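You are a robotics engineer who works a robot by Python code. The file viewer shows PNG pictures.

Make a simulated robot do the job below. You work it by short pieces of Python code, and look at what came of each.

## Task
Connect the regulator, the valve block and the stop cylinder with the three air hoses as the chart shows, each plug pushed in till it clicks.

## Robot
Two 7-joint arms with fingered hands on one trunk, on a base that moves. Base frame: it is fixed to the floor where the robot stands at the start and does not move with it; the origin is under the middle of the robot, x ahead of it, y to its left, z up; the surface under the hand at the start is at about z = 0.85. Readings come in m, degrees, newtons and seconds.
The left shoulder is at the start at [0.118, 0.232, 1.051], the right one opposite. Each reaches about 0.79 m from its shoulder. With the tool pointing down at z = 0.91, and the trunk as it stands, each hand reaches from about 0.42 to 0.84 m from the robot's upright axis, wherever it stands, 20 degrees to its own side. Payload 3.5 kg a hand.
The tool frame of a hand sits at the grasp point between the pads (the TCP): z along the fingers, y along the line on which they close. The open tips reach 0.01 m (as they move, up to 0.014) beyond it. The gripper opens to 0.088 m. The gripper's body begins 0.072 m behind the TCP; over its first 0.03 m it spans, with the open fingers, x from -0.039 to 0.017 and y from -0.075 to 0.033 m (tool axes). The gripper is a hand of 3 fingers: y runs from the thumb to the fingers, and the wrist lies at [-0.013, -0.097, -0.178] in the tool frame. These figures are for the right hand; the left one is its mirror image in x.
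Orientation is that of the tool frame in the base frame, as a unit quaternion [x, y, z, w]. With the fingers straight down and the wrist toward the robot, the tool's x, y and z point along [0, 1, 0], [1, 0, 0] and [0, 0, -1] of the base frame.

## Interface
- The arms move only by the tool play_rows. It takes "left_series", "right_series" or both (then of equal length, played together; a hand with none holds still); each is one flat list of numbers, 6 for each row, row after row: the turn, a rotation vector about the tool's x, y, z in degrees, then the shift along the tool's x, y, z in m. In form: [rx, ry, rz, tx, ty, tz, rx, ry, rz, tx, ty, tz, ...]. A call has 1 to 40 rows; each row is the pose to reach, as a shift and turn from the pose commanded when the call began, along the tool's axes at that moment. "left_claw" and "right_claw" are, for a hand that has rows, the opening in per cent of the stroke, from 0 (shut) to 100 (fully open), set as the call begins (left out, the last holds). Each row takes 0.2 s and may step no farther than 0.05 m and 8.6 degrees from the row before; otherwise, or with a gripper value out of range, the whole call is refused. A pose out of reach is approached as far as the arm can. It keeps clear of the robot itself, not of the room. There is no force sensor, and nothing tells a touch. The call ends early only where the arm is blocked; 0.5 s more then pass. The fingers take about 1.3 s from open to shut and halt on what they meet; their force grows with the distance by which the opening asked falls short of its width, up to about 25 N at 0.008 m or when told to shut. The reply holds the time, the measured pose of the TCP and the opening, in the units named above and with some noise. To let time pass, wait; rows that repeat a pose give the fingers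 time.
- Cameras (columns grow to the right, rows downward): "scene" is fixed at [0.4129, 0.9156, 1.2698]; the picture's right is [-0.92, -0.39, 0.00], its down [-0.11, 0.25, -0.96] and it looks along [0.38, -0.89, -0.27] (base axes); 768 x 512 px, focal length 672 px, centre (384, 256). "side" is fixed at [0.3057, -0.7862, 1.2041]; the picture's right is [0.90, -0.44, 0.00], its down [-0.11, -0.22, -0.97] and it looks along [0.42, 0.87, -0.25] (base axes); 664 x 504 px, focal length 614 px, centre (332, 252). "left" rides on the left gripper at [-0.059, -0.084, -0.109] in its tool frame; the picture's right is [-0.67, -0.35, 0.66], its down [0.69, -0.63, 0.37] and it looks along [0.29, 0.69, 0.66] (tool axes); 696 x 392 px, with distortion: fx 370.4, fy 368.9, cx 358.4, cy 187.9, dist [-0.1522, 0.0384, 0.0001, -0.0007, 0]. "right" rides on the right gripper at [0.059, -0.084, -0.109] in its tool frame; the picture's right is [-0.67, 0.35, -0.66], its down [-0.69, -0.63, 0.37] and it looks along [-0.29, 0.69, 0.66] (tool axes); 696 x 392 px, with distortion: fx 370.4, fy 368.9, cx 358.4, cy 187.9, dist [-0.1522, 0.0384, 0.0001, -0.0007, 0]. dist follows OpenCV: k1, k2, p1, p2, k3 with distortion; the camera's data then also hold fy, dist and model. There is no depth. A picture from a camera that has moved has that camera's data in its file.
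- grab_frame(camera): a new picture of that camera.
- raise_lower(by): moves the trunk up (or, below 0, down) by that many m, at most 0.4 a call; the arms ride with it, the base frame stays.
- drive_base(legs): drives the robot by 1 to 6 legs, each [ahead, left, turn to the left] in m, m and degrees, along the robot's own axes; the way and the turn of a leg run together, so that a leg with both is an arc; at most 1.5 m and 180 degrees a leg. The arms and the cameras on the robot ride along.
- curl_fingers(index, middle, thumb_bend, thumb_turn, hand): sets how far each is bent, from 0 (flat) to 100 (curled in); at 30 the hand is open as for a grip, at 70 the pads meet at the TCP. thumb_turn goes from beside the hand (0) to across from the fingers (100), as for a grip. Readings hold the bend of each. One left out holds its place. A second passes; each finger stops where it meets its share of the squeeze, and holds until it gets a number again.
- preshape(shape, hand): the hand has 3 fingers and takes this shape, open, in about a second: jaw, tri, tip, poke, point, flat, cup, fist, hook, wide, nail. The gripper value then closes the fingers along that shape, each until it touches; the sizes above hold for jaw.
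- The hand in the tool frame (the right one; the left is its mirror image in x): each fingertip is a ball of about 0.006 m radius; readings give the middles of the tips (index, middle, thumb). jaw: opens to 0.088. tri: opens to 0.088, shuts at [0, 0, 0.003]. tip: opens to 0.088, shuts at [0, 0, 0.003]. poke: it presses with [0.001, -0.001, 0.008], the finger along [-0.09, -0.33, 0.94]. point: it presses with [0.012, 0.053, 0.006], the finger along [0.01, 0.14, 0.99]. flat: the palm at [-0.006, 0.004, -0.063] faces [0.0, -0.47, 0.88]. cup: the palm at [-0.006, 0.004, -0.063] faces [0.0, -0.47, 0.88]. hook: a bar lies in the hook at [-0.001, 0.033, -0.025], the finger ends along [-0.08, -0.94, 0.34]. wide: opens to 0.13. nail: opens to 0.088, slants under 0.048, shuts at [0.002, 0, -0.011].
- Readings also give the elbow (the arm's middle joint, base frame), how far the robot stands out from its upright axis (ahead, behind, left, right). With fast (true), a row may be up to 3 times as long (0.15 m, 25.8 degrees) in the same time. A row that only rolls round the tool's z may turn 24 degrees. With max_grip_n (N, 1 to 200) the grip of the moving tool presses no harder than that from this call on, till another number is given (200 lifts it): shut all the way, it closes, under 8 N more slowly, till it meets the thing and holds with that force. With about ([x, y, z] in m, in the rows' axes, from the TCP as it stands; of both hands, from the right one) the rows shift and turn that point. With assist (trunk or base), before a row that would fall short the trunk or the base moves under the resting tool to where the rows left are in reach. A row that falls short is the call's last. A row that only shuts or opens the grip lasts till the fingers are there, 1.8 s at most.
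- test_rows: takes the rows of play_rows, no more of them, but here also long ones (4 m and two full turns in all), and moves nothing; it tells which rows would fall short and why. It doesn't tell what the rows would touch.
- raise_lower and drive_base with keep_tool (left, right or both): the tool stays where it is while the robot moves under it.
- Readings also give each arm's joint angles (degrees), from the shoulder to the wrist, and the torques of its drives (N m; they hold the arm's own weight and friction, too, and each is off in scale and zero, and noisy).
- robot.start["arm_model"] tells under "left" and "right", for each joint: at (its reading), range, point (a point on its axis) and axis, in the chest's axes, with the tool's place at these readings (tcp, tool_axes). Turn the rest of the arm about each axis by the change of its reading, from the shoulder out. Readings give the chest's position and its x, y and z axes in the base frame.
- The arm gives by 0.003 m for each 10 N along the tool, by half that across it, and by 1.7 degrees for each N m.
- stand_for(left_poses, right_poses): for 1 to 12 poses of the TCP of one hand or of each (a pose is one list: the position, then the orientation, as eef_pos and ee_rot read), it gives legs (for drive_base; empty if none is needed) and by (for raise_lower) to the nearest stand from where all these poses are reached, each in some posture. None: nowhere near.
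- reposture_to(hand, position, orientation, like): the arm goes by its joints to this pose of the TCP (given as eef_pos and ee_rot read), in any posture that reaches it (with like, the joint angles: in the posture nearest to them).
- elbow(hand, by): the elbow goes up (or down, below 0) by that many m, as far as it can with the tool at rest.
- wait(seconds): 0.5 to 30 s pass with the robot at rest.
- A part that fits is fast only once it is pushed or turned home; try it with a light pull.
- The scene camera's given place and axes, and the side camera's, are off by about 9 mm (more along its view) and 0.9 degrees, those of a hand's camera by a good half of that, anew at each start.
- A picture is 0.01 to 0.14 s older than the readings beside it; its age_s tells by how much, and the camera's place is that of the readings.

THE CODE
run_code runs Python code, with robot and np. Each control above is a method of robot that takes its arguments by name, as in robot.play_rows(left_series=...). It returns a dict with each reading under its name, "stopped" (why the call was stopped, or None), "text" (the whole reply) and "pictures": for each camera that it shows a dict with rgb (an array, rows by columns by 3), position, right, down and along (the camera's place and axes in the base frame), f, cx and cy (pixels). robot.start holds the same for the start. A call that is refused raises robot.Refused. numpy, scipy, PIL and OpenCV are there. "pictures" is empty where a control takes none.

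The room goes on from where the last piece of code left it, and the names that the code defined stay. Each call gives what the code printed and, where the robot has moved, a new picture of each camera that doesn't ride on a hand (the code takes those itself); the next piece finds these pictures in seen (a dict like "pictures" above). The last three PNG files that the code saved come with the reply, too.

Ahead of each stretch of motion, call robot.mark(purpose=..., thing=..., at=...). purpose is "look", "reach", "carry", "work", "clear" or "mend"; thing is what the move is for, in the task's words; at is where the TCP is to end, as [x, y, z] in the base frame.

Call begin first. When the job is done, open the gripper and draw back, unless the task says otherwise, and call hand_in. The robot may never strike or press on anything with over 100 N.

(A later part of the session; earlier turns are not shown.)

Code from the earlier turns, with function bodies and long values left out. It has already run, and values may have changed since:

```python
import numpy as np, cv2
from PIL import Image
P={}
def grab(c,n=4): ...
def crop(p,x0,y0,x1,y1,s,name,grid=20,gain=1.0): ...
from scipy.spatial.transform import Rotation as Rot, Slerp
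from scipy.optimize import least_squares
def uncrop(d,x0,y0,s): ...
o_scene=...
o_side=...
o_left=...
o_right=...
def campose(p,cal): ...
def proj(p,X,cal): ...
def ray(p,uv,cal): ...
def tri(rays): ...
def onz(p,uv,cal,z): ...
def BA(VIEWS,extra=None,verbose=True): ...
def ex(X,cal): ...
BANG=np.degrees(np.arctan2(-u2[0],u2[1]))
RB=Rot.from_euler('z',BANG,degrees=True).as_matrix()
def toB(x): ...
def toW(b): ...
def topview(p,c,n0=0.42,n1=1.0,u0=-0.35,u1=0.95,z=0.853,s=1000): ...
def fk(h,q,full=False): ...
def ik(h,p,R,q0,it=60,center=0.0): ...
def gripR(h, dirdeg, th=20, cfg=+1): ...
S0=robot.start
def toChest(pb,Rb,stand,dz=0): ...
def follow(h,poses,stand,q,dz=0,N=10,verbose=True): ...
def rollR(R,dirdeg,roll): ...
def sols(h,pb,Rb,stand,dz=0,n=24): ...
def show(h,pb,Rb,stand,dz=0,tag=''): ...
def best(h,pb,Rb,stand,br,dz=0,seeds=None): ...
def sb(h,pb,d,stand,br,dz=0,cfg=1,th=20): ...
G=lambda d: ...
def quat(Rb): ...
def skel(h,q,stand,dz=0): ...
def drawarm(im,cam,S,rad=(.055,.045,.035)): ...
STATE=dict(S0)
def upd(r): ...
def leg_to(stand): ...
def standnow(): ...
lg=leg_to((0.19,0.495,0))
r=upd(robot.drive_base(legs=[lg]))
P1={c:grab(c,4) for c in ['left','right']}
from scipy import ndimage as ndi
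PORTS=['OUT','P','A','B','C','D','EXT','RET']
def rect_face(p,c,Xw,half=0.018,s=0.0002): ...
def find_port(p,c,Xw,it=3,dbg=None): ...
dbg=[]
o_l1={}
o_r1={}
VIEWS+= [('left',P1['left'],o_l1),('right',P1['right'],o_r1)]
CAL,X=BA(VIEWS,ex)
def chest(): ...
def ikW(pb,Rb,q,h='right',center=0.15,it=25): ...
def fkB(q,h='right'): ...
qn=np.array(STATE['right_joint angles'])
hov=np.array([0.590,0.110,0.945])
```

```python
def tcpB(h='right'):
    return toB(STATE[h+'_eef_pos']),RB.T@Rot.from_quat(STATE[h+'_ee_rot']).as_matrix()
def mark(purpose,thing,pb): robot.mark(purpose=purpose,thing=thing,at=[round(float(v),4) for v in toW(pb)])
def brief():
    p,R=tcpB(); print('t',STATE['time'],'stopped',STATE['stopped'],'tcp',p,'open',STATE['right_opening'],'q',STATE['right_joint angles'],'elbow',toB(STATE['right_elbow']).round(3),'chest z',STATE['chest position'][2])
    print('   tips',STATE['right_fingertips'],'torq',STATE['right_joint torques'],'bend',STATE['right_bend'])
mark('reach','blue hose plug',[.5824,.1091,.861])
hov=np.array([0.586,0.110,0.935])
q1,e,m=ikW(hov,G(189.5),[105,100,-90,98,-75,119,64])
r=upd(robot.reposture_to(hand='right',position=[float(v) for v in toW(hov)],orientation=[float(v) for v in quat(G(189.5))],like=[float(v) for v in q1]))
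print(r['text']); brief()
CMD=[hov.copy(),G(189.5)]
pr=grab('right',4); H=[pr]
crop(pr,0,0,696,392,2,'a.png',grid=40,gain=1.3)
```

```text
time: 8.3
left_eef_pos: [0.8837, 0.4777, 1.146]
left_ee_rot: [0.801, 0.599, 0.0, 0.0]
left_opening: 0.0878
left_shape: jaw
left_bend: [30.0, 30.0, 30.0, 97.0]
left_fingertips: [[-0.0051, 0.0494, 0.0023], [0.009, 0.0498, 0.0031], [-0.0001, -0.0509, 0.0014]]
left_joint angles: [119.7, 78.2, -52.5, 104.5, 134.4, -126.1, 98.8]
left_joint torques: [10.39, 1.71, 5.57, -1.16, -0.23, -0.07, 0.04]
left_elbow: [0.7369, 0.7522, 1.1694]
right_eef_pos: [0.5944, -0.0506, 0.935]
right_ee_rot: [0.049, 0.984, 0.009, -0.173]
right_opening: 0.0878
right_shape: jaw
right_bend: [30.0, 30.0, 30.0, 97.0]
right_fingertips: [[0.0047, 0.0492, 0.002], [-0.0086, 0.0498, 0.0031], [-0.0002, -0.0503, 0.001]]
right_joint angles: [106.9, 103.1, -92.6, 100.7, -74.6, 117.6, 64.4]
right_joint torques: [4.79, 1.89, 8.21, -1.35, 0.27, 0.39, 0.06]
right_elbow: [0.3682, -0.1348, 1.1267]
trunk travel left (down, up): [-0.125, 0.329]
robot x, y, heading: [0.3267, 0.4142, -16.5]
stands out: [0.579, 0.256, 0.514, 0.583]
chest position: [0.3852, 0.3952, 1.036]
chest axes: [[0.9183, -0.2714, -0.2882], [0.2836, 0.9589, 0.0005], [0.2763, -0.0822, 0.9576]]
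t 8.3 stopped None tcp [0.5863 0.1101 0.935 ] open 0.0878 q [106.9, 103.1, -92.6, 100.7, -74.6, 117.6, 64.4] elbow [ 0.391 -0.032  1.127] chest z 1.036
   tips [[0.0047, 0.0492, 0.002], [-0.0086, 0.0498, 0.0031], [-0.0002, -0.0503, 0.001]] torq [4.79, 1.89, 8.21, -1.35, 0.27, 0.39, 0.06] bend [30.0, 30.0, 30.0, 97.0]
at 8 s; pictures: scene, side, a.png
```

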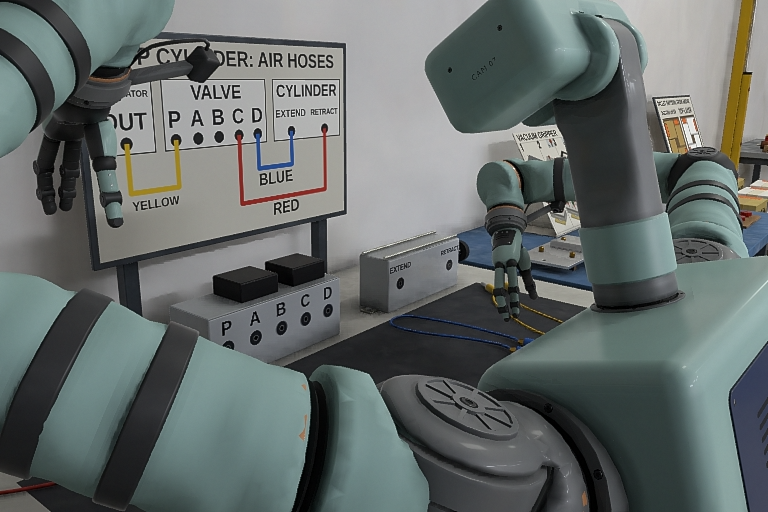

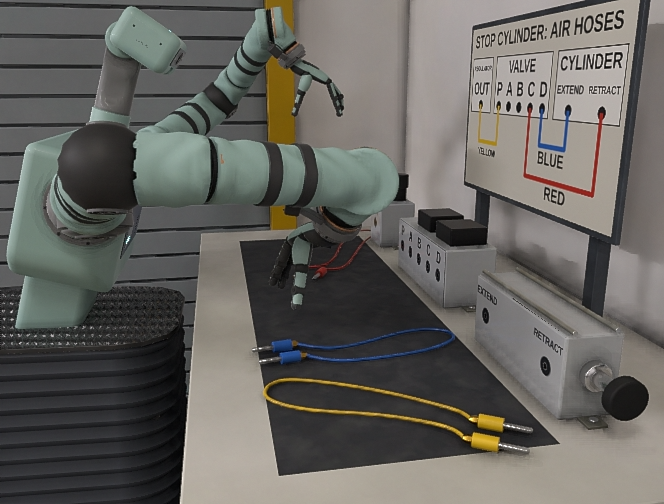

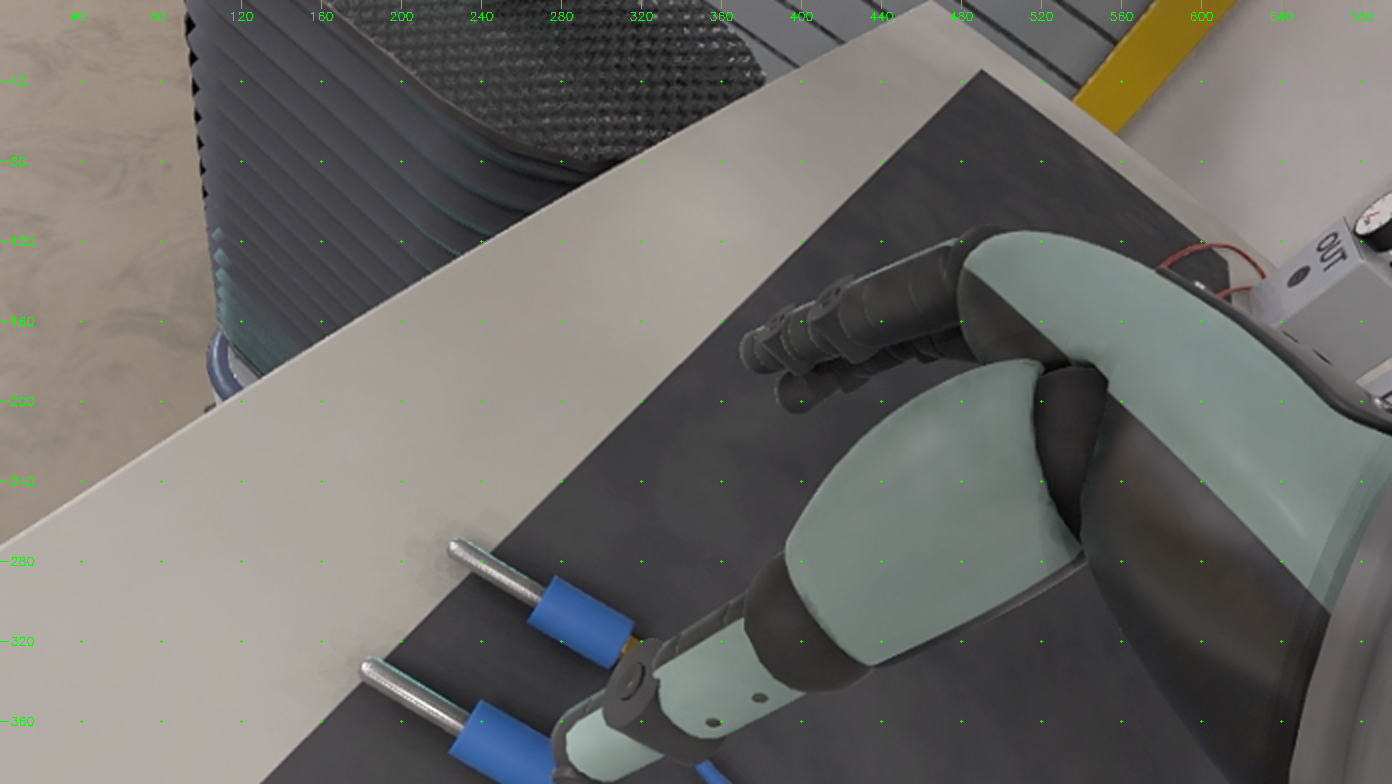

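```python
DIM=dict(rb=0.0085,Lb=0.028,rs=0.0035,Ls=0.029)
def sil(F,d,cam_t,dim=None,parts=('bs','bf','br','ss','tip'),bs=(0.08,0.92)):
    # F: middle of the body's front face; d: axis. Gives silhouette points, outward steps and part names.
    dim=dim or DIM; rb,Lb,rs,Ls=[dim[k] for k in('rb','Lb','rs','Ls')]
    v=cam_t-F; al=v@d; w=v-al*d; D=np.linalg.norm(w); e1=w/D; e2=np.cross(d,e1); out=[]
    def side(r,s0,s1,n,nm):
        c=r/D; s=np.sqrt(1-c*c)
        for sg in(1,-1):
            nn=e1*c+sg*e2*s
            for t in np.linspace(s0,s1,n): out.append((F+d*t+r*nn,d,nn,nm))
    def rim(r,t,near,nm,sgn,angs):
        for a in np.radians(angs):
            nn=(e1*np.cos(a)*(1 if near else -1)+e2*np.sin(a)); tg=np.cross(d,nn); out.append((F+d*t+r*nn,tg,sgn*d,nm))
    if 'bs' in parts: side(rb,-Lb*bs[1],-Lb*bs[0],10,'bs')
    if 'ss' in parts: side(rs,0.006,Ls-rs-0.001,12,'ss')
    if 'bf' in parts: rim(rb,0,al<0,'bf',1,[-70,-60,-50,-40,40,50,60,70])
    if 'br' in parts: rim(rb,-Lb,al>-Lb,'br',-1,[-70,-60,-50,-40,40,50,60,70])
    if 'tip' in parts:
        c=F+d*(Ls-rs); vv=cam_t-c; vv/=np.linalg.norm(vv); f=d-vv*(d@vv); f/=np.linalg.norm(f); g=np.cross(vv,f)
        for a in np.radians(np.linspace(-65,65,7)):
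            nn=f*np.cos(a)+g*np.sin(a); out.append((c+rs*nn,np.cross(vv,nn),nn,'tip'))
    return out
def silpx(p,c,F,d,dim=None,**kw):
    R,t=campose(p,CAL[c]); S=sil(F,d,t,dim,**kw)
    A=np.array([s[0] for s in S]); uv=proj(p,A,CAL[c]); tg=proj(p,A+1e-4*np.array([s[1] for s in S]),CAL[c])-uv; ou=proj(p,A+1e-4*np.array([s[2] for s in S]),CAL[c])-uv
    n=np.stack([-tg[:,1],tg[:,0]],1); n/=np.linalg.norm(n,axis=1,keepdims=True); n*=np.sign((n*ou).sum(1))[:,None]
    return uv,n,[s[3] for s in S]
def edges(p,uv,n,rng_=3.0):
    im=p['rgb'].astype(np.float32); ts=np.arange(-rng_-1,rng_+1.01,0.25); tg=np.stack([-n[:,1],n[:,0]],1); pr=0
    for o in(-1,0,1):
        Q=(uv[:,None]+n[:,None]*ts[None,:,None]+o*.7*tg[:,None]).astype(np.float32); pr=pr+cv2.remap(im,Q[...,0],Q[...,1],cv2.INTER_CUBIC)/3
    g=np.linalg.norm(ndi.gaussian_filter1d(pr,2.0,axis=1,order=1),axis=2)*4
    gw=g*np.exp(-ts**2/(2*(rng_*.9)**2)); gw[:,:3]=0; gw[:,-3:]=0; i=gw.argmax(1); ar=np.arange(len(i))
    for _ in range(3): i=np.clip(i+(g[ar,i+1]>g[ar,i])*1-(g[ar,i-1]>g[ar,i])*1,2,len(ts)-3)
    a,b,cc=g[ar,i-1],g[ar,i],g[ar,i+1]; off=ts[i]+0.25*np.clip(0.5*(a-cc)/(a-2*b+cc-1e-9),-1,1)
    return uv+n*off[:,None],b
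def dvec(yaw,pitch): return toW([np.cos(yaw)*np.cos(pitch),np.sin(yaw)*np.cos(pitch),np.sin(pitch)])
def fitplug(views,Fb,yaw,pitch=0,prior=None,freedim=False,ranges=(5,3,2,1.5),name=None,zoom=6):
    # views: (cam, picture, kwargs); Fb in bench axes
    x=np.r_[Fb,np.radians(yaw),np.radians(pitch),[DIM[k] for k in('rb','Lb','rs','Ls')]]; x0=x.copy()
    un=lambda x:(toW(x[:3]),dvec(x[3],x[4]),dict(zip(('rb','Lb','rs','Ls'),x[5:])))
    for rg in ranges:
        E=[]
        for c,p,kw in views:
            uv,n,nm=silpx(p,c,*un(x),**kw); e,g=edges(p,uv,n,rg if c in('left','right') else min(rg,2)); E.append((e,np.clip(g/8,0.05,1)))
        def res(x):
            r=[]
            for (c,p,kw),(e,w) in zip(views,E):
                uv,n,nm=silpx(p,c,*un(x),**kw); r.append(((uv-e)*n).sum(1)*w/0.5)
            r.append((x[5:]-x0[5:])/(0.003 if freedim else 1e-6)); r.append((x[:3]-x0[:3])/0.02); r.append((x[3:5]-x0[3:5])/0.5)
            if prior: r.append(np.atleast_1d(prior(x)))
            return np.concatenate(r)
        s=least_squares(res,x,loss='soft_l1',f_scale=1,x_scale=[1e-3]*3+[.02]*2+[1e-3]*4); x=s.x
    if name:
        T=[]
        for (c,p,kw),(e,w) in zip(views,E):
            uv,n,nm=silpx(p,c,*un(x),**kw); m=(uv.max(0)+uv.min(0))/2; hw=max(np.ptp(uv,axis=0).max()*.5+10,22); z=560/(2*hw)
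            M=np.array([[z,0,280-z*m[0]],[0,z,280-z*m[1]]]); a=cv2.warpAffine(p['rgb'],M,(560,560),flags=cv2.INTER_CUBIC); a=np.clip(255*(a/255.)**(1/1.3),0,255).astype(np.uint8).copy()
            for q_,col in((e,(255,0,255)),(uv,(0,255,0))):
                for k in q_: cv2.circle(a,tuple(np.round((k-m)*z+280).astype(int).tolist()),2,col,-1)
            T.append(a)
        Image.fromarray(np.hstack(T)).save(name)
    return x
def guess(pr,tip_uv,body_uv,z=0.859,c='right'):
    t=toB(onz(pr,tip_uv,CAL[c],z)); b=toB(onz(pr,body_uv,CAL[c],z)); d=(t-b)/np.linalg.norm(t-b)
    return b+d*DIM['Lb']/2,np.degrees(np.arctan2(d[1],d[0]))
F,yaw=guess(pr,(224,271),(290,311)); print(F,yaw,toB(X['b1']))
x=fitplug([('right',pr,{})],F,yaw,prior=lambda x:[(x[2]-.8592)/1e-5,x[4]/1e-4],freedim=True,name='a.png'); print(x[:3],np.degrees(x[3:5]),x[5:])
d=np.array([np.cos(x[3]),np.sin(x[3]),0]); print('centre',x[:3]-d*x[6]/2)
x2=fitplug([('right',P['right'],{}),('side',P['side'],{}),('scene',P['scene'],{})],x[:3],np.degrees(x[3]),freedim=True,name='b.png',ranges=(2,1.5,1.5)); print(x2[:3],np.degrees(x2[3:5]),x2[5:])
```

```text
[0.565  0.1062 0.859 ] -170.3823696203581 [0.5824 0.1091 0.8594]
[0.566  0.1067 0.8592] [-171.1041    0.    ] [0.0074 0.0255 0.0022 0.0291]
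centre [0.5786 0.1087 0.8592]
[0.5697 0.1063 0.8595] [-168.9345    1.5479] [0.0072 0.025  0.0016 0.0291]
at 8 s; pictures: a.png, b.png
```

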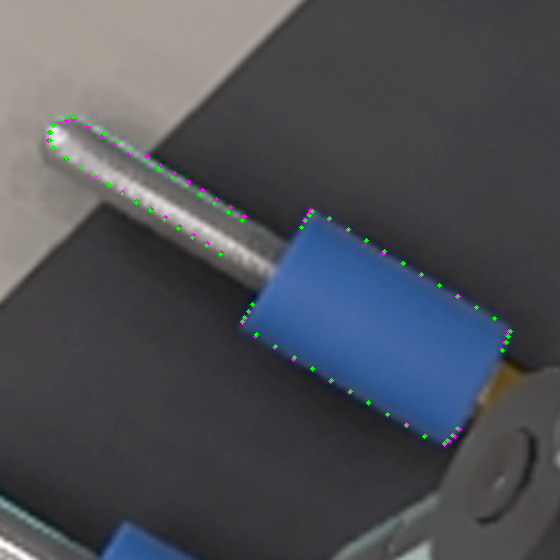

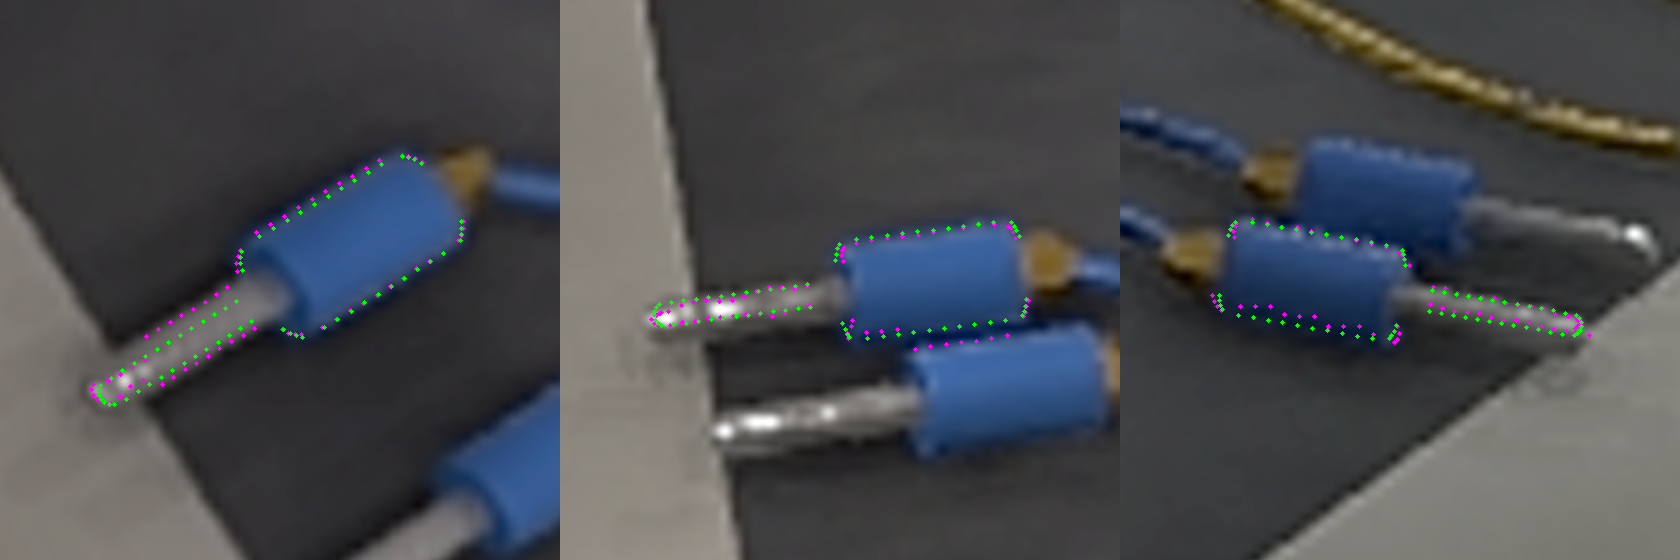

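```python
DIM=dict(rb=0.0075,Lb=0.025,rs=0.003,Ls=0.030)
BODY=dict(parts=('bs','bf','br'))
def bodypx(c,p,Fb,yaw,kw=BODY,rg=(2,1.5,1.5)):
    z=Fb[2]; x=fitplug([(c,p,kw)],Fb,yaw,prior=lambda x:[(x[2]-z)/1e-4,x[4]/1e-2,(np.degrees(x[3])-yaw)/2],ranges=rg)
    return proj(p,toW(x[:3])-dvec(x[3],x[4])*DIM['Lb']/2,CAL[c])
o_r2={'b1':bodypx('right',pr,x[:3],-171)}
uv,rad,dd=find_port(pr,'right',X['OUT']+toW([0,0,0]),dbg=(dbg:=[])); print(uv,rad,dd,proj(pr,X['OUT'],CAL['right']))
o_r2.update(uncrop(dict(OUT=(1298,276),mNL=(982,69),b1t=(448,542),b2t=(361,663)),0,0,2))
print(o_r2)
VIEWS.append(('right',pr,o_r2))
def BA(VIEWS,extra=None,verbose=True,sig={}):
    names=sorted({k for c,p,o in VIEWS for k in o if sum(k in v[2] for v in VIEWS)>1})
    cams=['scene','side','left','right']; hv=[i for i,v in enumerate(VIEWS) if v[0] in('left','right')]
    X0=[tri([ray(p,o[k],CAL[c]) for c,p,o in VIEWS if k in o]) for k in names]
    x0=np.r_[np.concatenate([CAL[c] for c in cams]),np.ravel(X0),np.zeros(6*len(hv))]; nb=24+3*len(names)
    def un(x): return {c:x[6*i:6*i+6] for i,c in enumerate(cams)},{k:x[24+3*i:27+3*i] for i,k in enumerate(names)},{i:x[nb+6*j:nb+6*j+6] for j,i in enumerate(hv)}
    def res(x):
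        cal,X,dv=un(x); r=[]
        for i,(c,p,o) in enumerate(VIEWS):
            ks=[k for k in o if k in X]; sg=np.array([0.25 if k in PORTS else 0.6 for k in ks])[:,None]
            if ks: r.append(((proj(p,np.array([X[k] for k in ks]),cal[c]+dv.get(i,0))-np.array([o[k] for k in ks]))/sg).ravel())
        for c in cams:
            s=1 if c in('scene','side') else .55
            r.append(cal[c][:3]/np.radians(.6*s)); r.append(cal[c][3:]/(np.array([.005,.005,.008])*s))
        for i in dv: r.append(dv[i][:3]/np.radians(.08)); r.append(dv[i][3:]/.0004)
        if extra: r.append(extra(X,cal))
        return np.concatenate(r)
    s=least_squares(res,x0,loss='soft_l1',f_scale=2,x_scale=1e-3,max_nfev=30)
    cal,X,dv=un(s.x)
    if verbose:
        for c in cams: print(c,np.degrees(cal[c][:3]),cal[c][3:])
        for i,(c,p,o) in enumerate(VIEWS):
            e={k:float(np.linalg.norm(proj(p,X[k],cal[c]+dv.get(i,0))-o[k])) for k in o if k in X}
            print(i,c,'rms',np.sqrt(np.mean(np.square(list(e.values())))).round(2),{k:round(v,1) for k,v in e.items() if v>1},(np.degrees(dv[i][:3]).round(2),(dv[i][3:]*1e3).round(1)) if i in dv else '')
    return cal,X
def ex(X,cal):
    z=np.array([X[k][2] for k in ['mFL','mFR','mNR','mNL']]); zp=np.array([X[k][2] for k in PORTS]); zb=np.array([X[k][2] for k in ['r1','r2','b1','b2','y1','y2']])
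    pp=np.array([X[k][:2] for k in PORTS]); pp=pp-pp.mean(0); nv=np.linalg.svd(pp)[2][1]; nv=nv*np.sign(nv[0])
    return np.r_[(z-np.mean(z))/3e-4,(zp-np.mean(zp))/1e-4,(zb-np.mean(zb))/4e-4,pp@nv/1e-4]
CAL,X=BA(VIEWS,ex)
for k in PORTS+['b1','b1t','b2','b2t','mFL','mNL','mNR']: print(k,toB(X[k]))
p_,R_=tcpB(); tips=toW(p_+np.array(STATE['right_fingertips'])@R_.T)
a=crop(pr,250,130,450,392,4,None,gain=1.5); Rc_,tc_=campose(pr,CAL['right'])
for t in tips:
    uv=proj(pr,t,CAL['right']); cv2.circle(a,(int((uv[0]-250+.5)*4),int((uv[1]-130+.5)*4)),int(4*370*.006/np.linalg.norm(t-tc_)),(255,0,0),1)
Image.fromarray(a).save('a.png')
```

```text
[648.9241 137.8083] 0.01117436 [ 0.      0.0118 -0.0059] [652.7912 138.524 ]
{'b1': array([289.9041, 310.5152]), 'OUT': array([648.5, 137.5]), 'mNL': array([490.5,  34. ]), 'b1t': array([223.5, 270.5]), 'b2t': array([180., 331.])}
scene [ 0.3798 -0.0249 -0.6106] [0.0037 0.0011 0.0081]
side [-0.8196  0.0276 -0.0749] [ 0.0018 -0.0017 -0.0029]
left [-0.0174  0.0356  0.2491] [-0.0018  0.0019 -0.0039]
right [ 0.0948 -0.0242 -0.2976] [-0.0007  0.0015 -0.0013]
0 scene rms 0.35 {} 
1 side rms 0.34 {} 
2 left rms 0.32 {} (array([ 0.  , -0.01, -0.02]), array([-0.1, -0. , -0. ]))
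3 right rms 0.31 {} (array([-0.04, -0.05,  0.  ]), array([-0. ,  0.2, -0.1]))
4 left rms 0.08 {} (array([-0.  ,  0.01,  0.04]), array([0., 0., 0.]))
5 right rms 0.12 {} (array([ 0.05, -0.03, -0.04]), array([-0.1, -0.1,  0.2]))
6 right rms 0.2 {} (array([0.  , 0.08, 0.02]), array([ 0.1, -0.1, -0.1]))
OUT [0.8543 0.6646 0.9023]
P [0.855  0.4503 0.9023]
A [0.8551 0.4003 0.9023]
B [0.8552 0.3504 0.9023]
C [0.8554 0.3003 0.9023]
D [0.8555 0.2504 0.9023]
EXT [0.856  0.0605 0.9023]
RET [ 0.8565 -0.0991  0.9023]
b1 [0.5807 0.1067 0.86  ]
b1t [0.5383 0.0997 0.8595]
b2 [0.5882 0.068  0.8599]
b2t [0.5455 0.0609 0.8601]
mFL [0.8345 0.7435 0.8521]
mNL [0.5462 0.743  0.8521]
mNR [ 0.5479 -0.1742  0.8521]
at 8 s; pictures: a.png
```

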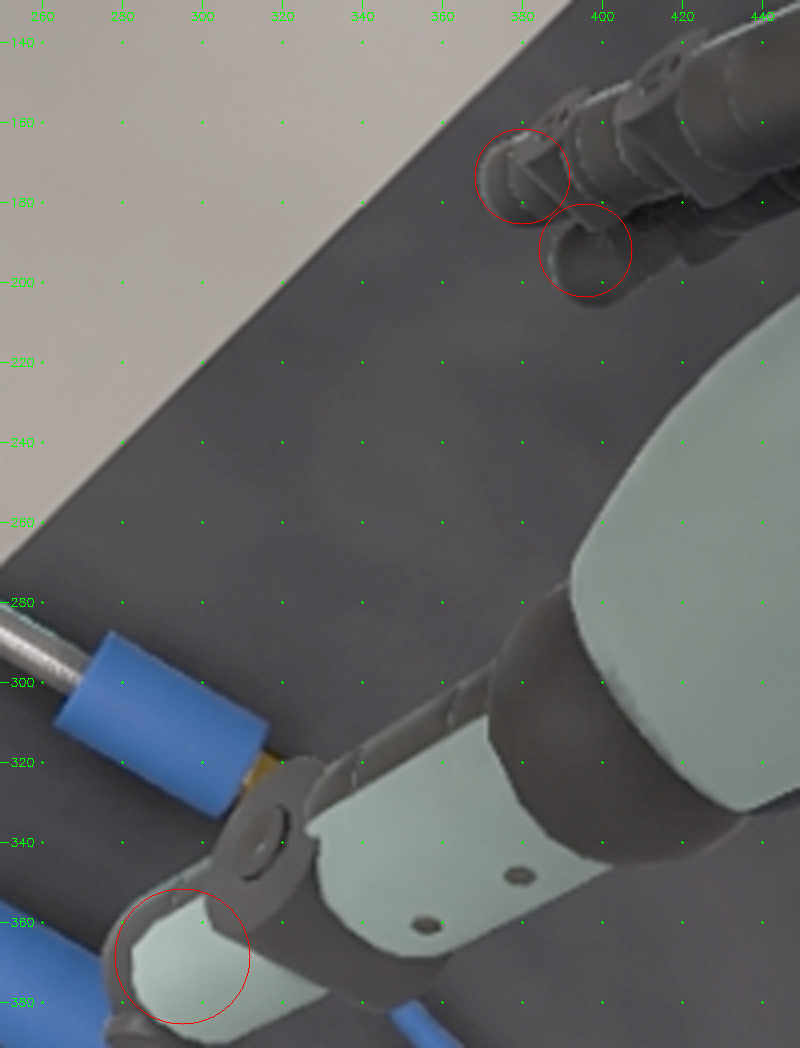

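```python
from scipy.interpolate import PchipInterpolator
def rows_from(poses,cmd=None):
    p0,R0=cmd or CMD; out=[]
    for p,R in poses: out+=list(np.degrees(Rot.from_matrix(R0.T@R).as_rotvec()))+list(R0.T@(np.array(p)-p0))
    return [float(v) for v in out]
def ease(n,a=0.3):
    t=(np.arange(n)+.5)/n; v=np.minimum(1,np.minimum(t,1-t)/a); v=np.sin(v*np.pi/2); s=np.cumsum(v); return s/s[-1]
def line(p,R,n=None,v=0.035,w=7.0,start=None):
    p0,R0=start or CMD; p=np.array(p,float); rv=Rot.from_matrix(R0.T@R).as_rotvec()
    n=n or max(2,int(np.ceil(1.3*max(np.linalg.norm(p-p0)/v,np.degrees(np.linalg.norm(rv))/w))))
    return [(p0+(p-p0)*s,R0@Rot.from_rotvec(rv*s).as_matrix()) for s in ease(n)]
def play(poses,claw=None,**kw):
    global CMD
    a=dict(right_series=rows_from(poses),**kw)
    if claw is not None: a['right_claw']=float(claw)
    r=upd(robot.play_rows(**a)); CMD=[np.array(poses[-1][0],float),poses[-1][1]]
    brief(); p,R=tcpB(); print('   off cmd mm',((p-CMD[0])*1e3).round(1),'deg',np.degrees(Rot.from_matrix(R@CMD[1].T).as_rotvec()).round(2))
    if r['stopped'] or np.linalg.norm(p-CMD[0])>0.004: print(r['text'])
    return r
def test(poses):
    t=robot.test_rows(right_series=rows_from(poses))['text']; print(t)
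def hv(yaw): return np.array([np.cos(np.radians(yaw)),np.sin(np.radians(yaw)),0])
ZP=0.8598
x=fitplug([('right',pr,BODY)],[.568,.105,ZP],-171,prior=lambda x:[(x[2]-ZP)/1e-5,x[4]/1e-4]); print(x[:3],np.degrees(x[3]))
tipb=toB(onz(pr,(227.5,273),CAL['right'],ZP)); dd=tipb-x[:3]; print(tipb,np.degrees(np.arctan2(dd[1],dd[0])))
yaw=189.3; gp=x[:3]-hv(yaw)*0.0145; gp[2]=0.880
play(line(gp,G(yaw),n=6),claw=36)
pr=grab('right',4); H.append(pr)
crop(pr,150,100,550,392,3,'a.png',grid=20,gain=1.3)
```

```text
[0.568  0.1043 0.8598] -170.21002114262944
[0.5407 0.0996 0.8598] -170.16314397497067
t 9.9 stopped None tcp [0.5793 0.1073 0.8787] open 0.0311 q [100.0, 102.7, -94.9, 102.7, -71.3, 106.9, 64.8] elbow [ 0.391 -0.031  1.12 ] chest z 1.036
   tips [[0.0052, 0.0204, 0.0033], [-0.0092, 0.0219, 0.0028], [0.0002, -0.0206, 0.0019]] torq [4.76, 3.21, 7.72, -0.69, 0.26, 0.32, 0.07] bend [57.0, 56.0, 56.0, 100.0]
   off cmd mm [-3.   0.6 -1.3] deg [ 0.12  0.22 -0.12]
at 10 s; pictures: scene, side, a.png
```

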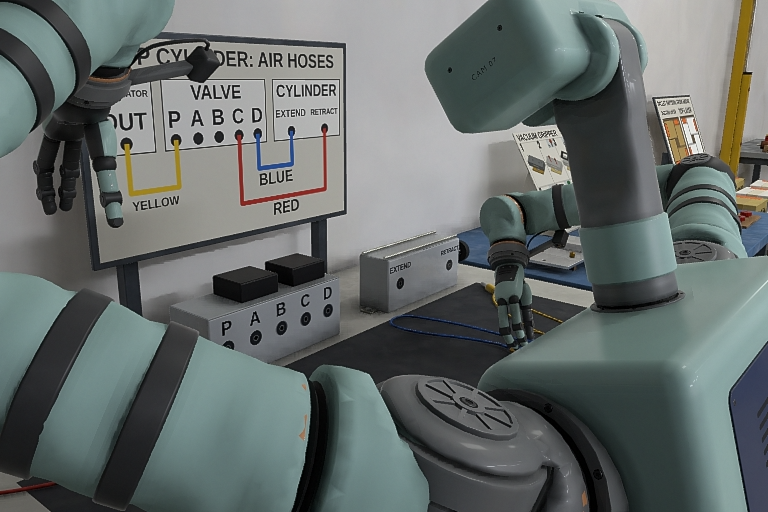

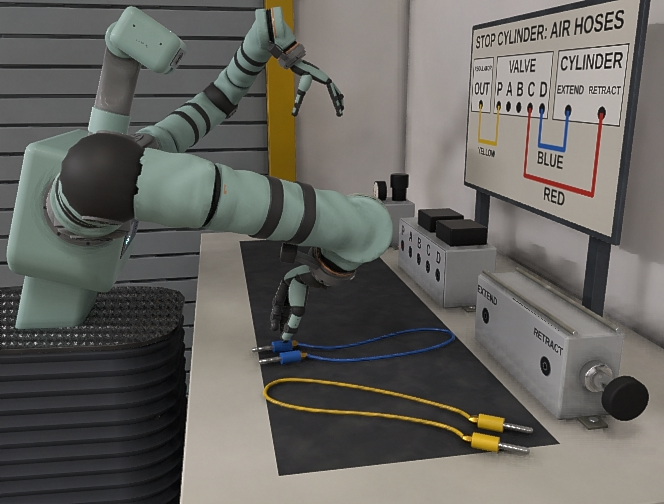

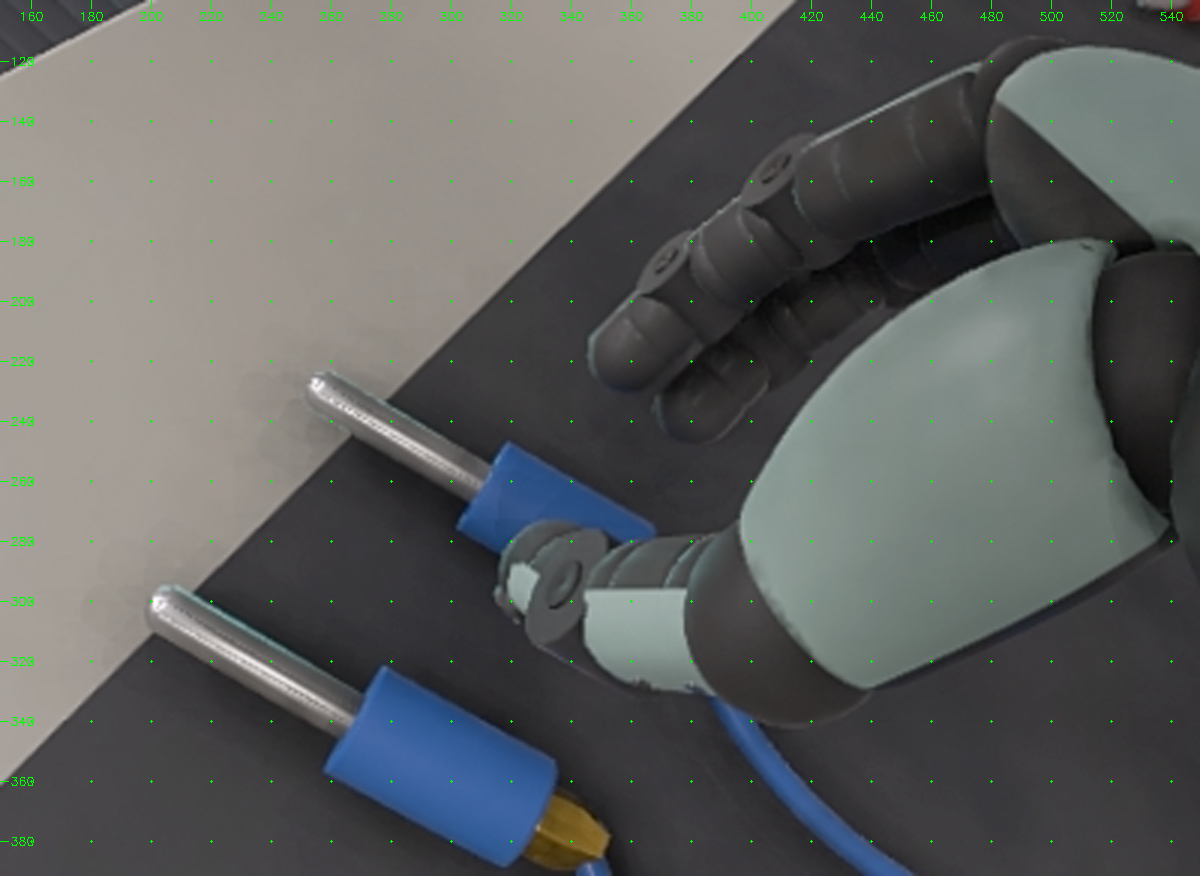

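```python
p_,R_=tcpB(); Rn,tn=campose(pr,np.zeros(6)); print('cam in tool',R_.T@(toB(tn)-p_)); print((R_.T@RB.T@Rn).T)
Rn0,tn0=campose(P['right'],np.zeros(6)); R0_=Rot.from_quat(S0['right_ee_rot']).as_matrix(); print(R0_.T@(tn0-S0['right_eef_pos'])); print((R0_.T@Rn0).T)
print(pr['age_s'])
F,yw=guess(pr,(199,300),(297,355),z=ZP)
for z in(0.856,0.858,0.86,0.862):
    F,yw=guess(pr,(199,300),(297,355),z=z)
    x=fitplug([('right',pr,BODY)],F,yw,prior=lambda x:[(x[2]-z)/1e-5,x[4]/1e-4],freedim=True,name='a.png'); print(z,x[:3],np.degrees(x[3]),x[5:7]*1e3)
    t1=toB(onz(H[0],(227.5,273),CAL['right'],z)); t2=toB(onz(pr,(258,230.5),CAL['right'],z)); t3=toB(onz(H[0],(185.5,334.5),CAL['right'],z)); t4=toB(onz(pr,(206,303.5),CAL['right'],z)); print('   tip b1',t1,t2,'tip b2',t3,t4)
```

```text
cam in tool [ 0.0574 -0.0847 -0.1117]
[[-0.671   0.3482 -0.6545]
 [-0.6851 -0.6287  0.3679]
 [-0.2834  0.6953  0.6605]]
[ 0.0598 -0.0838 -0.1097]
[[-0.6703  0.3466 -0.6561]
 [-0.685  -0.6292  0.3673]
 [-0.2855  0.6957  0.6592]]
0.112
0.856 [0.5761 0.0669 0.856 ] -169.79810847052443 [ 7.5795 26.0707]
   tip b1 [0.5399 0.1011 0.856 ] [0.542  0.1015 0.856 ] tip b2 [0.5479 0.062  0.856 ] [0.5491 0.062  0.856 ]
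0.858 [0.5761 0.0663 0.858 ] -169.8000317219617 [ 7.4759 25.7162]
   tip b1 [0.5403 0.1003 0.858 ] [0.5425 0.1004 0.858 ] tip b2 [0.5483 0.0616 0.858 ] [0.5495 0.0614 0.858 ]
0.86 [0.5761 0.0656 0.86  ] -169.8002747100068 [ 7.3727 25.3617]
   tip b1 [0.5408 0.0995 0.86  ] [0.543  0.0992 0.86  ] tip b2 [0.5486 0.0612 0.86  ] [0.5499 0.0608 0.86  ]
0.862 [0.5762 0.0649 0.862 ] -169.79870456115665 [ 7.2697 25.0071]
   tip b1 [0.5412 0.0987 0.862 ] [0.5434 0.0981 0.862 ] tip b2 [0.549  0.0608 0.862 ] [0.5503 0.0602 0.862 ]
at 10 s; pictures: a.png
```

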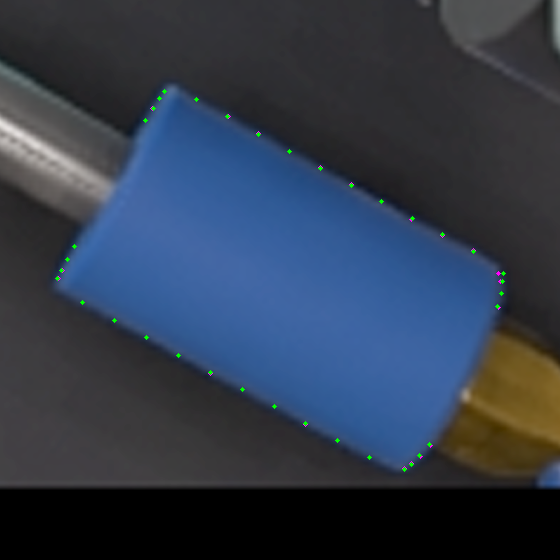

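```python
CT_R=R0_.T@Rn0; CT_p=R0_.T@(tn0-S0['right_eef_pos'])
# average the camera-in-tool transform over the still readings so far
print(CT_p)
CT_p=np.array([0.0594,-0.084,-0.1094])
def tcp_from(p):
    Rn,tn=campose(p,np.zeros(6)); R=Rn@CT_R.T; return toB(tn-R@CT_p),RB.T@R
pr=grab('right',4); H[-1]=pr
p_,R_=tcp_from(pr); print('tcp now',p_,(p_-CMD[0])*1e3,np.degrees(Rot.from_matrix(R_@CMD[1].T).as_rotvec()))
ZP=0.858
tb=toB(onz(pr,(258,230.5),CAL['right'],ZP)); print(tb, toB(onz(H[0],(227.5,273),CAL['right'],ZP)))
x=fitplug([('right',pr,dict(parts=('bf',)))],tb-hv(189.8)*0.027,-170.2,prior=lambda x:[(x[2]-ZP)/1e-5,x[4]/1e-4,(np.degrees(x[3])+170.2)/.1],name='a.png'); print(x[:3])
```

```text
[ 0.0598 -0.0838 -0.1097]
tcp now [0.5817 0.1069 0.8801] [-0.6123  0.2795  0.0622] [ 0.0694  0.3159 -0.028 ]
[0.5425 0.1004 0.858 ] [0.5403 0.1003 0.858 ]
[0.569  0.1049 0.858 ]
at 10 s; pictures: a.png
```

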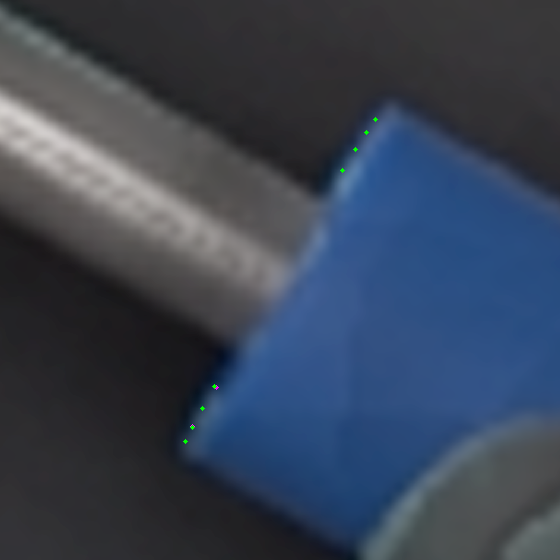

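```python
yaw=189.8; gp=x[:3]-hv(yaw)*0.0145; gp[2]=0.8630; gp[0]+=0.0004
play(line(gp,G(yaw),n=4))
play([(gp,G(yaw))],claw=0)
pr=grab('right',3); H.append(pr); print(tcp_from(pr)[0])
crop(pr,200,130,500,392,4,'a.png',grid=20,gain=1.3)
crop(grab('side',2),230,280,350,390,8,'b.png',grid=20,gain=1.3)
```

```text
t 11.0 stopped None tcp [0.5833 0.107  0.8627] open 0.0311 q [98.2, 101.1, -95.4, 101.9, -70.9, 104.3, 64.2] elbow [ 0.402 -0.033  1.115] chest z 1.0361
   tips [[0.005, 0.022, 0.0033], [-0.0092, 0.0219, 0.0028], [0.0, -0.0224, 0.0011]] torq [4.14, 2.53, 6.77, -1.23, 0.04, -0.11, 0.07] bend [56.0, 56.0, 56.0, 100.0]
   off cmd mm [-0.4 -0.3 -0.3] deg [-0.19  0.01  0.03]
t 12.5 stopped None tcp [0.5829 0.1077 0.8628] open 0.0096 q [98.2, 101.2, -95.4, 102.0, -70.9, 104.4, 64.2] elbow [ 0.399 -0.034  1.116] chest z 1.0361
   tips [[0.0036, 0.0097, 0.0022], [-0.0094, 0.0116, 0.0026], [0.0004, -0.0107, 0.0023]] torq [4.78, 3.03, 7.35, -0.79, 0.05, -0.16, 0.02] bend [67.0, 66.0, 66.0, 100.0]
   off cmd mm [-0.8  0.3 -0.2] deg [ 0.    0.08 -0.13]
[0.5831 0.1073 0.8629]
at 13 s; pictures: scene, side, a.png, b.png
```

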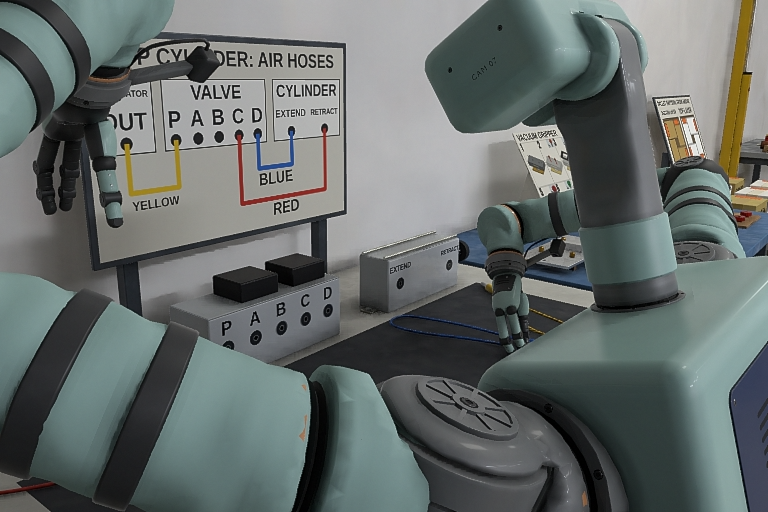

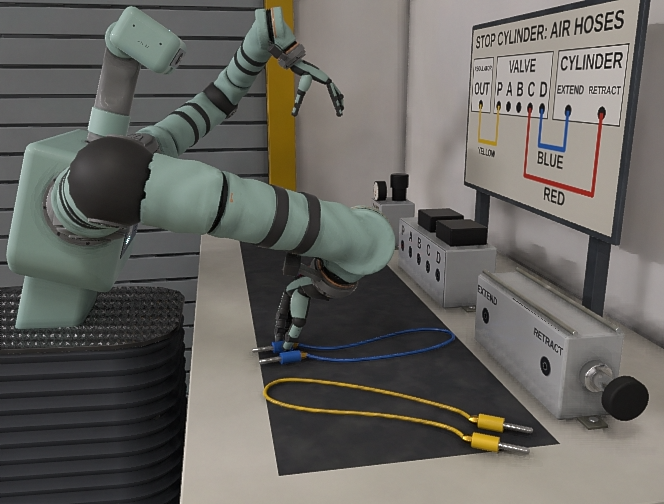

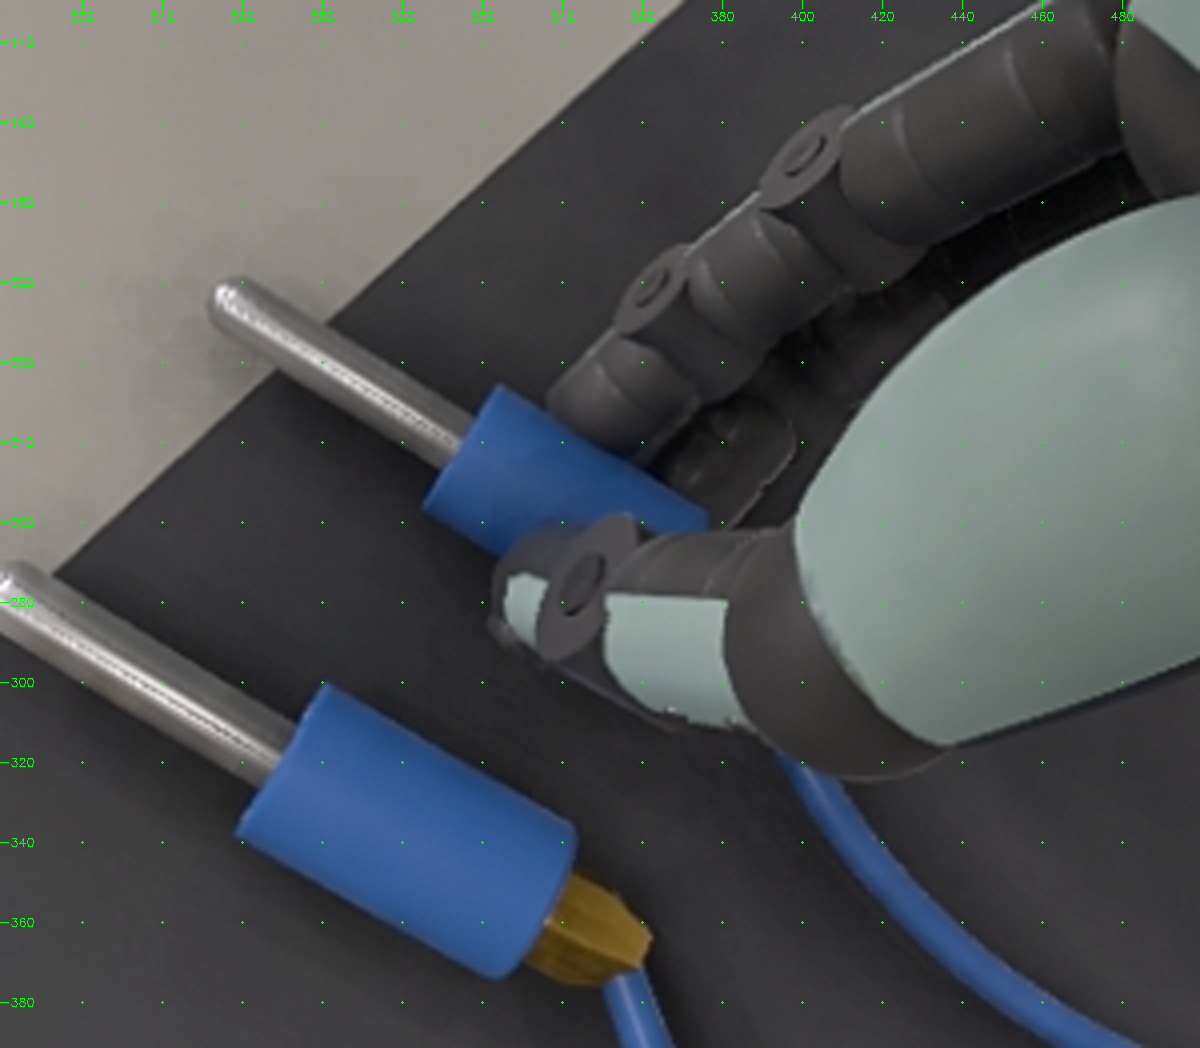

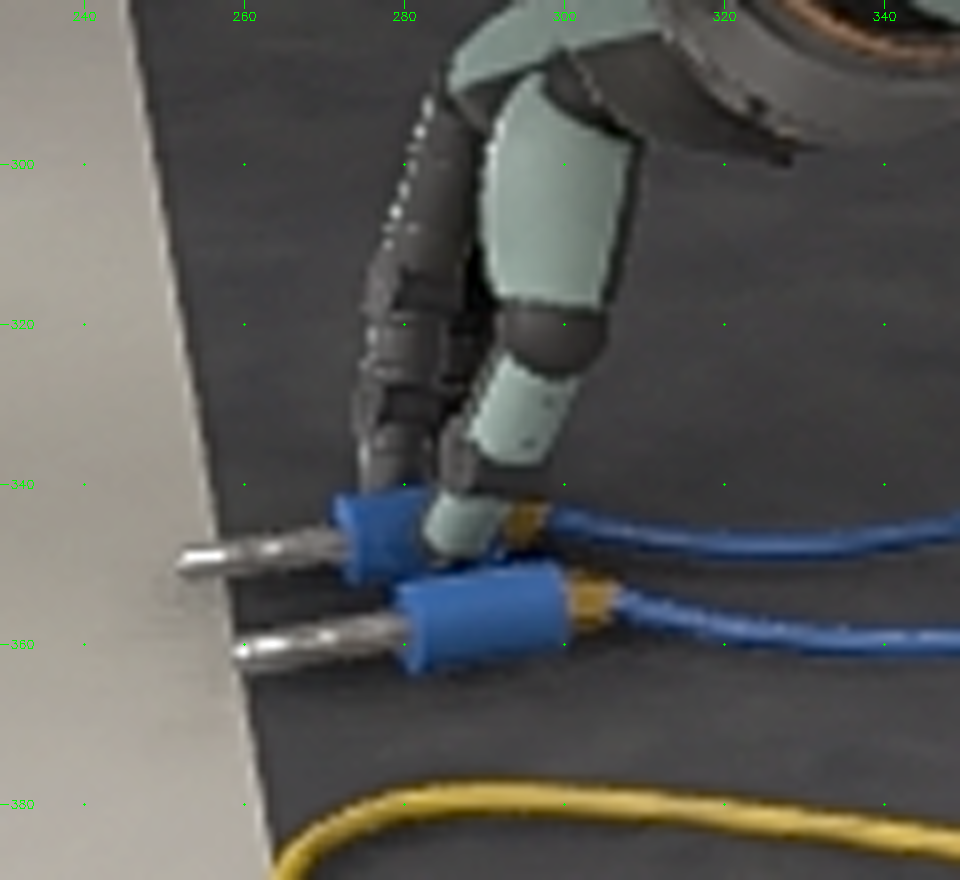

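```python
PD=toB(X['D'])
mark('carry','blue hose plug to valve port D',[0.84,0.2504,0.906])
def curve(wps,n=None,v=0.035,w=7.2,a=0.25):
    # wps: [n,u,z,dir] or [n,u,z,dir,lean]; smooth path in bench axes, timed by the slower of shift and turn
    W=np.array([list(k)+[20]*(5-len(k)) for k in wps],float)
    seg=np.maximum(np.linalg.norm(np.diff(W[:,:3],axis=0),axis=1)/v,np.hypot(np.diff(W[:,3]),np.diff(W[:,4]))/w); s=np.r_[0,np.cumsum(seg)]
    f=PchipInterpolator(s,W); ss=np.linspace(0,s[-1],400); Y=f(ss)
    c=np.r_[0,np.cumsum(np.maximum(np.linalg.norm(np.diff(Y[:,:3],axis=0),axis=1)/v,np.hypot(np.diff(Y[:,3]),np.diff(Y[:,4]))/w)+1e-9)]
    n=n or int(np.ceil(c[-1]/(1-2*a*(1-2/np.pi))))
    Z=f(np.interp(ease(n,a)*c[-1],c,ss)); return [(z[:3],gripR('right',z[3],z[4])) for z in Z]
g=CMD[0]
ps=curve([[*g,189.8],[g[0]+.002,g[1]+.002,0.885,191],[g[0]+.012,g[1]+.01,0.915,205]],n=5)
play(ps)
pr=grab('right',3); H.append(pr); print(tcp_from(pr)[0])
crop(pr,200,130,500,392,4,'a.png',grid=20,gain=1.3)
crop(grab('side',2),230,240,470,390,5,'b.png',grid=20,gain=1.3)
```

```text
t 14.0 stopped None tcp [0.5961 0.1169 0.9149] open 0.0 q [104.7, 96.1, -91.7, 99.2, -82.0, 123.9, 51.0] elbow [ 0.428 -0.022  1.122] chest z 1.036
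   tips [[0.0048, 0.0037, 0.0031], [-0.0096, 0.0017, 0.0021], [-0.0011, -0.0004, 0.0015]] torq [5.93, 1.8, 8.03, -1.19, 0.25, 0.49, 0.12] bend [71.0, 71.0, 70.0, 100.0]
   off cmd mm [ 0.4 -0.4 -0.1] deg [0.15 0.06 0.02]
[0.5962 0.117  0.9147]
at 14 s; pictures: scene, side, a.png, b.png
```

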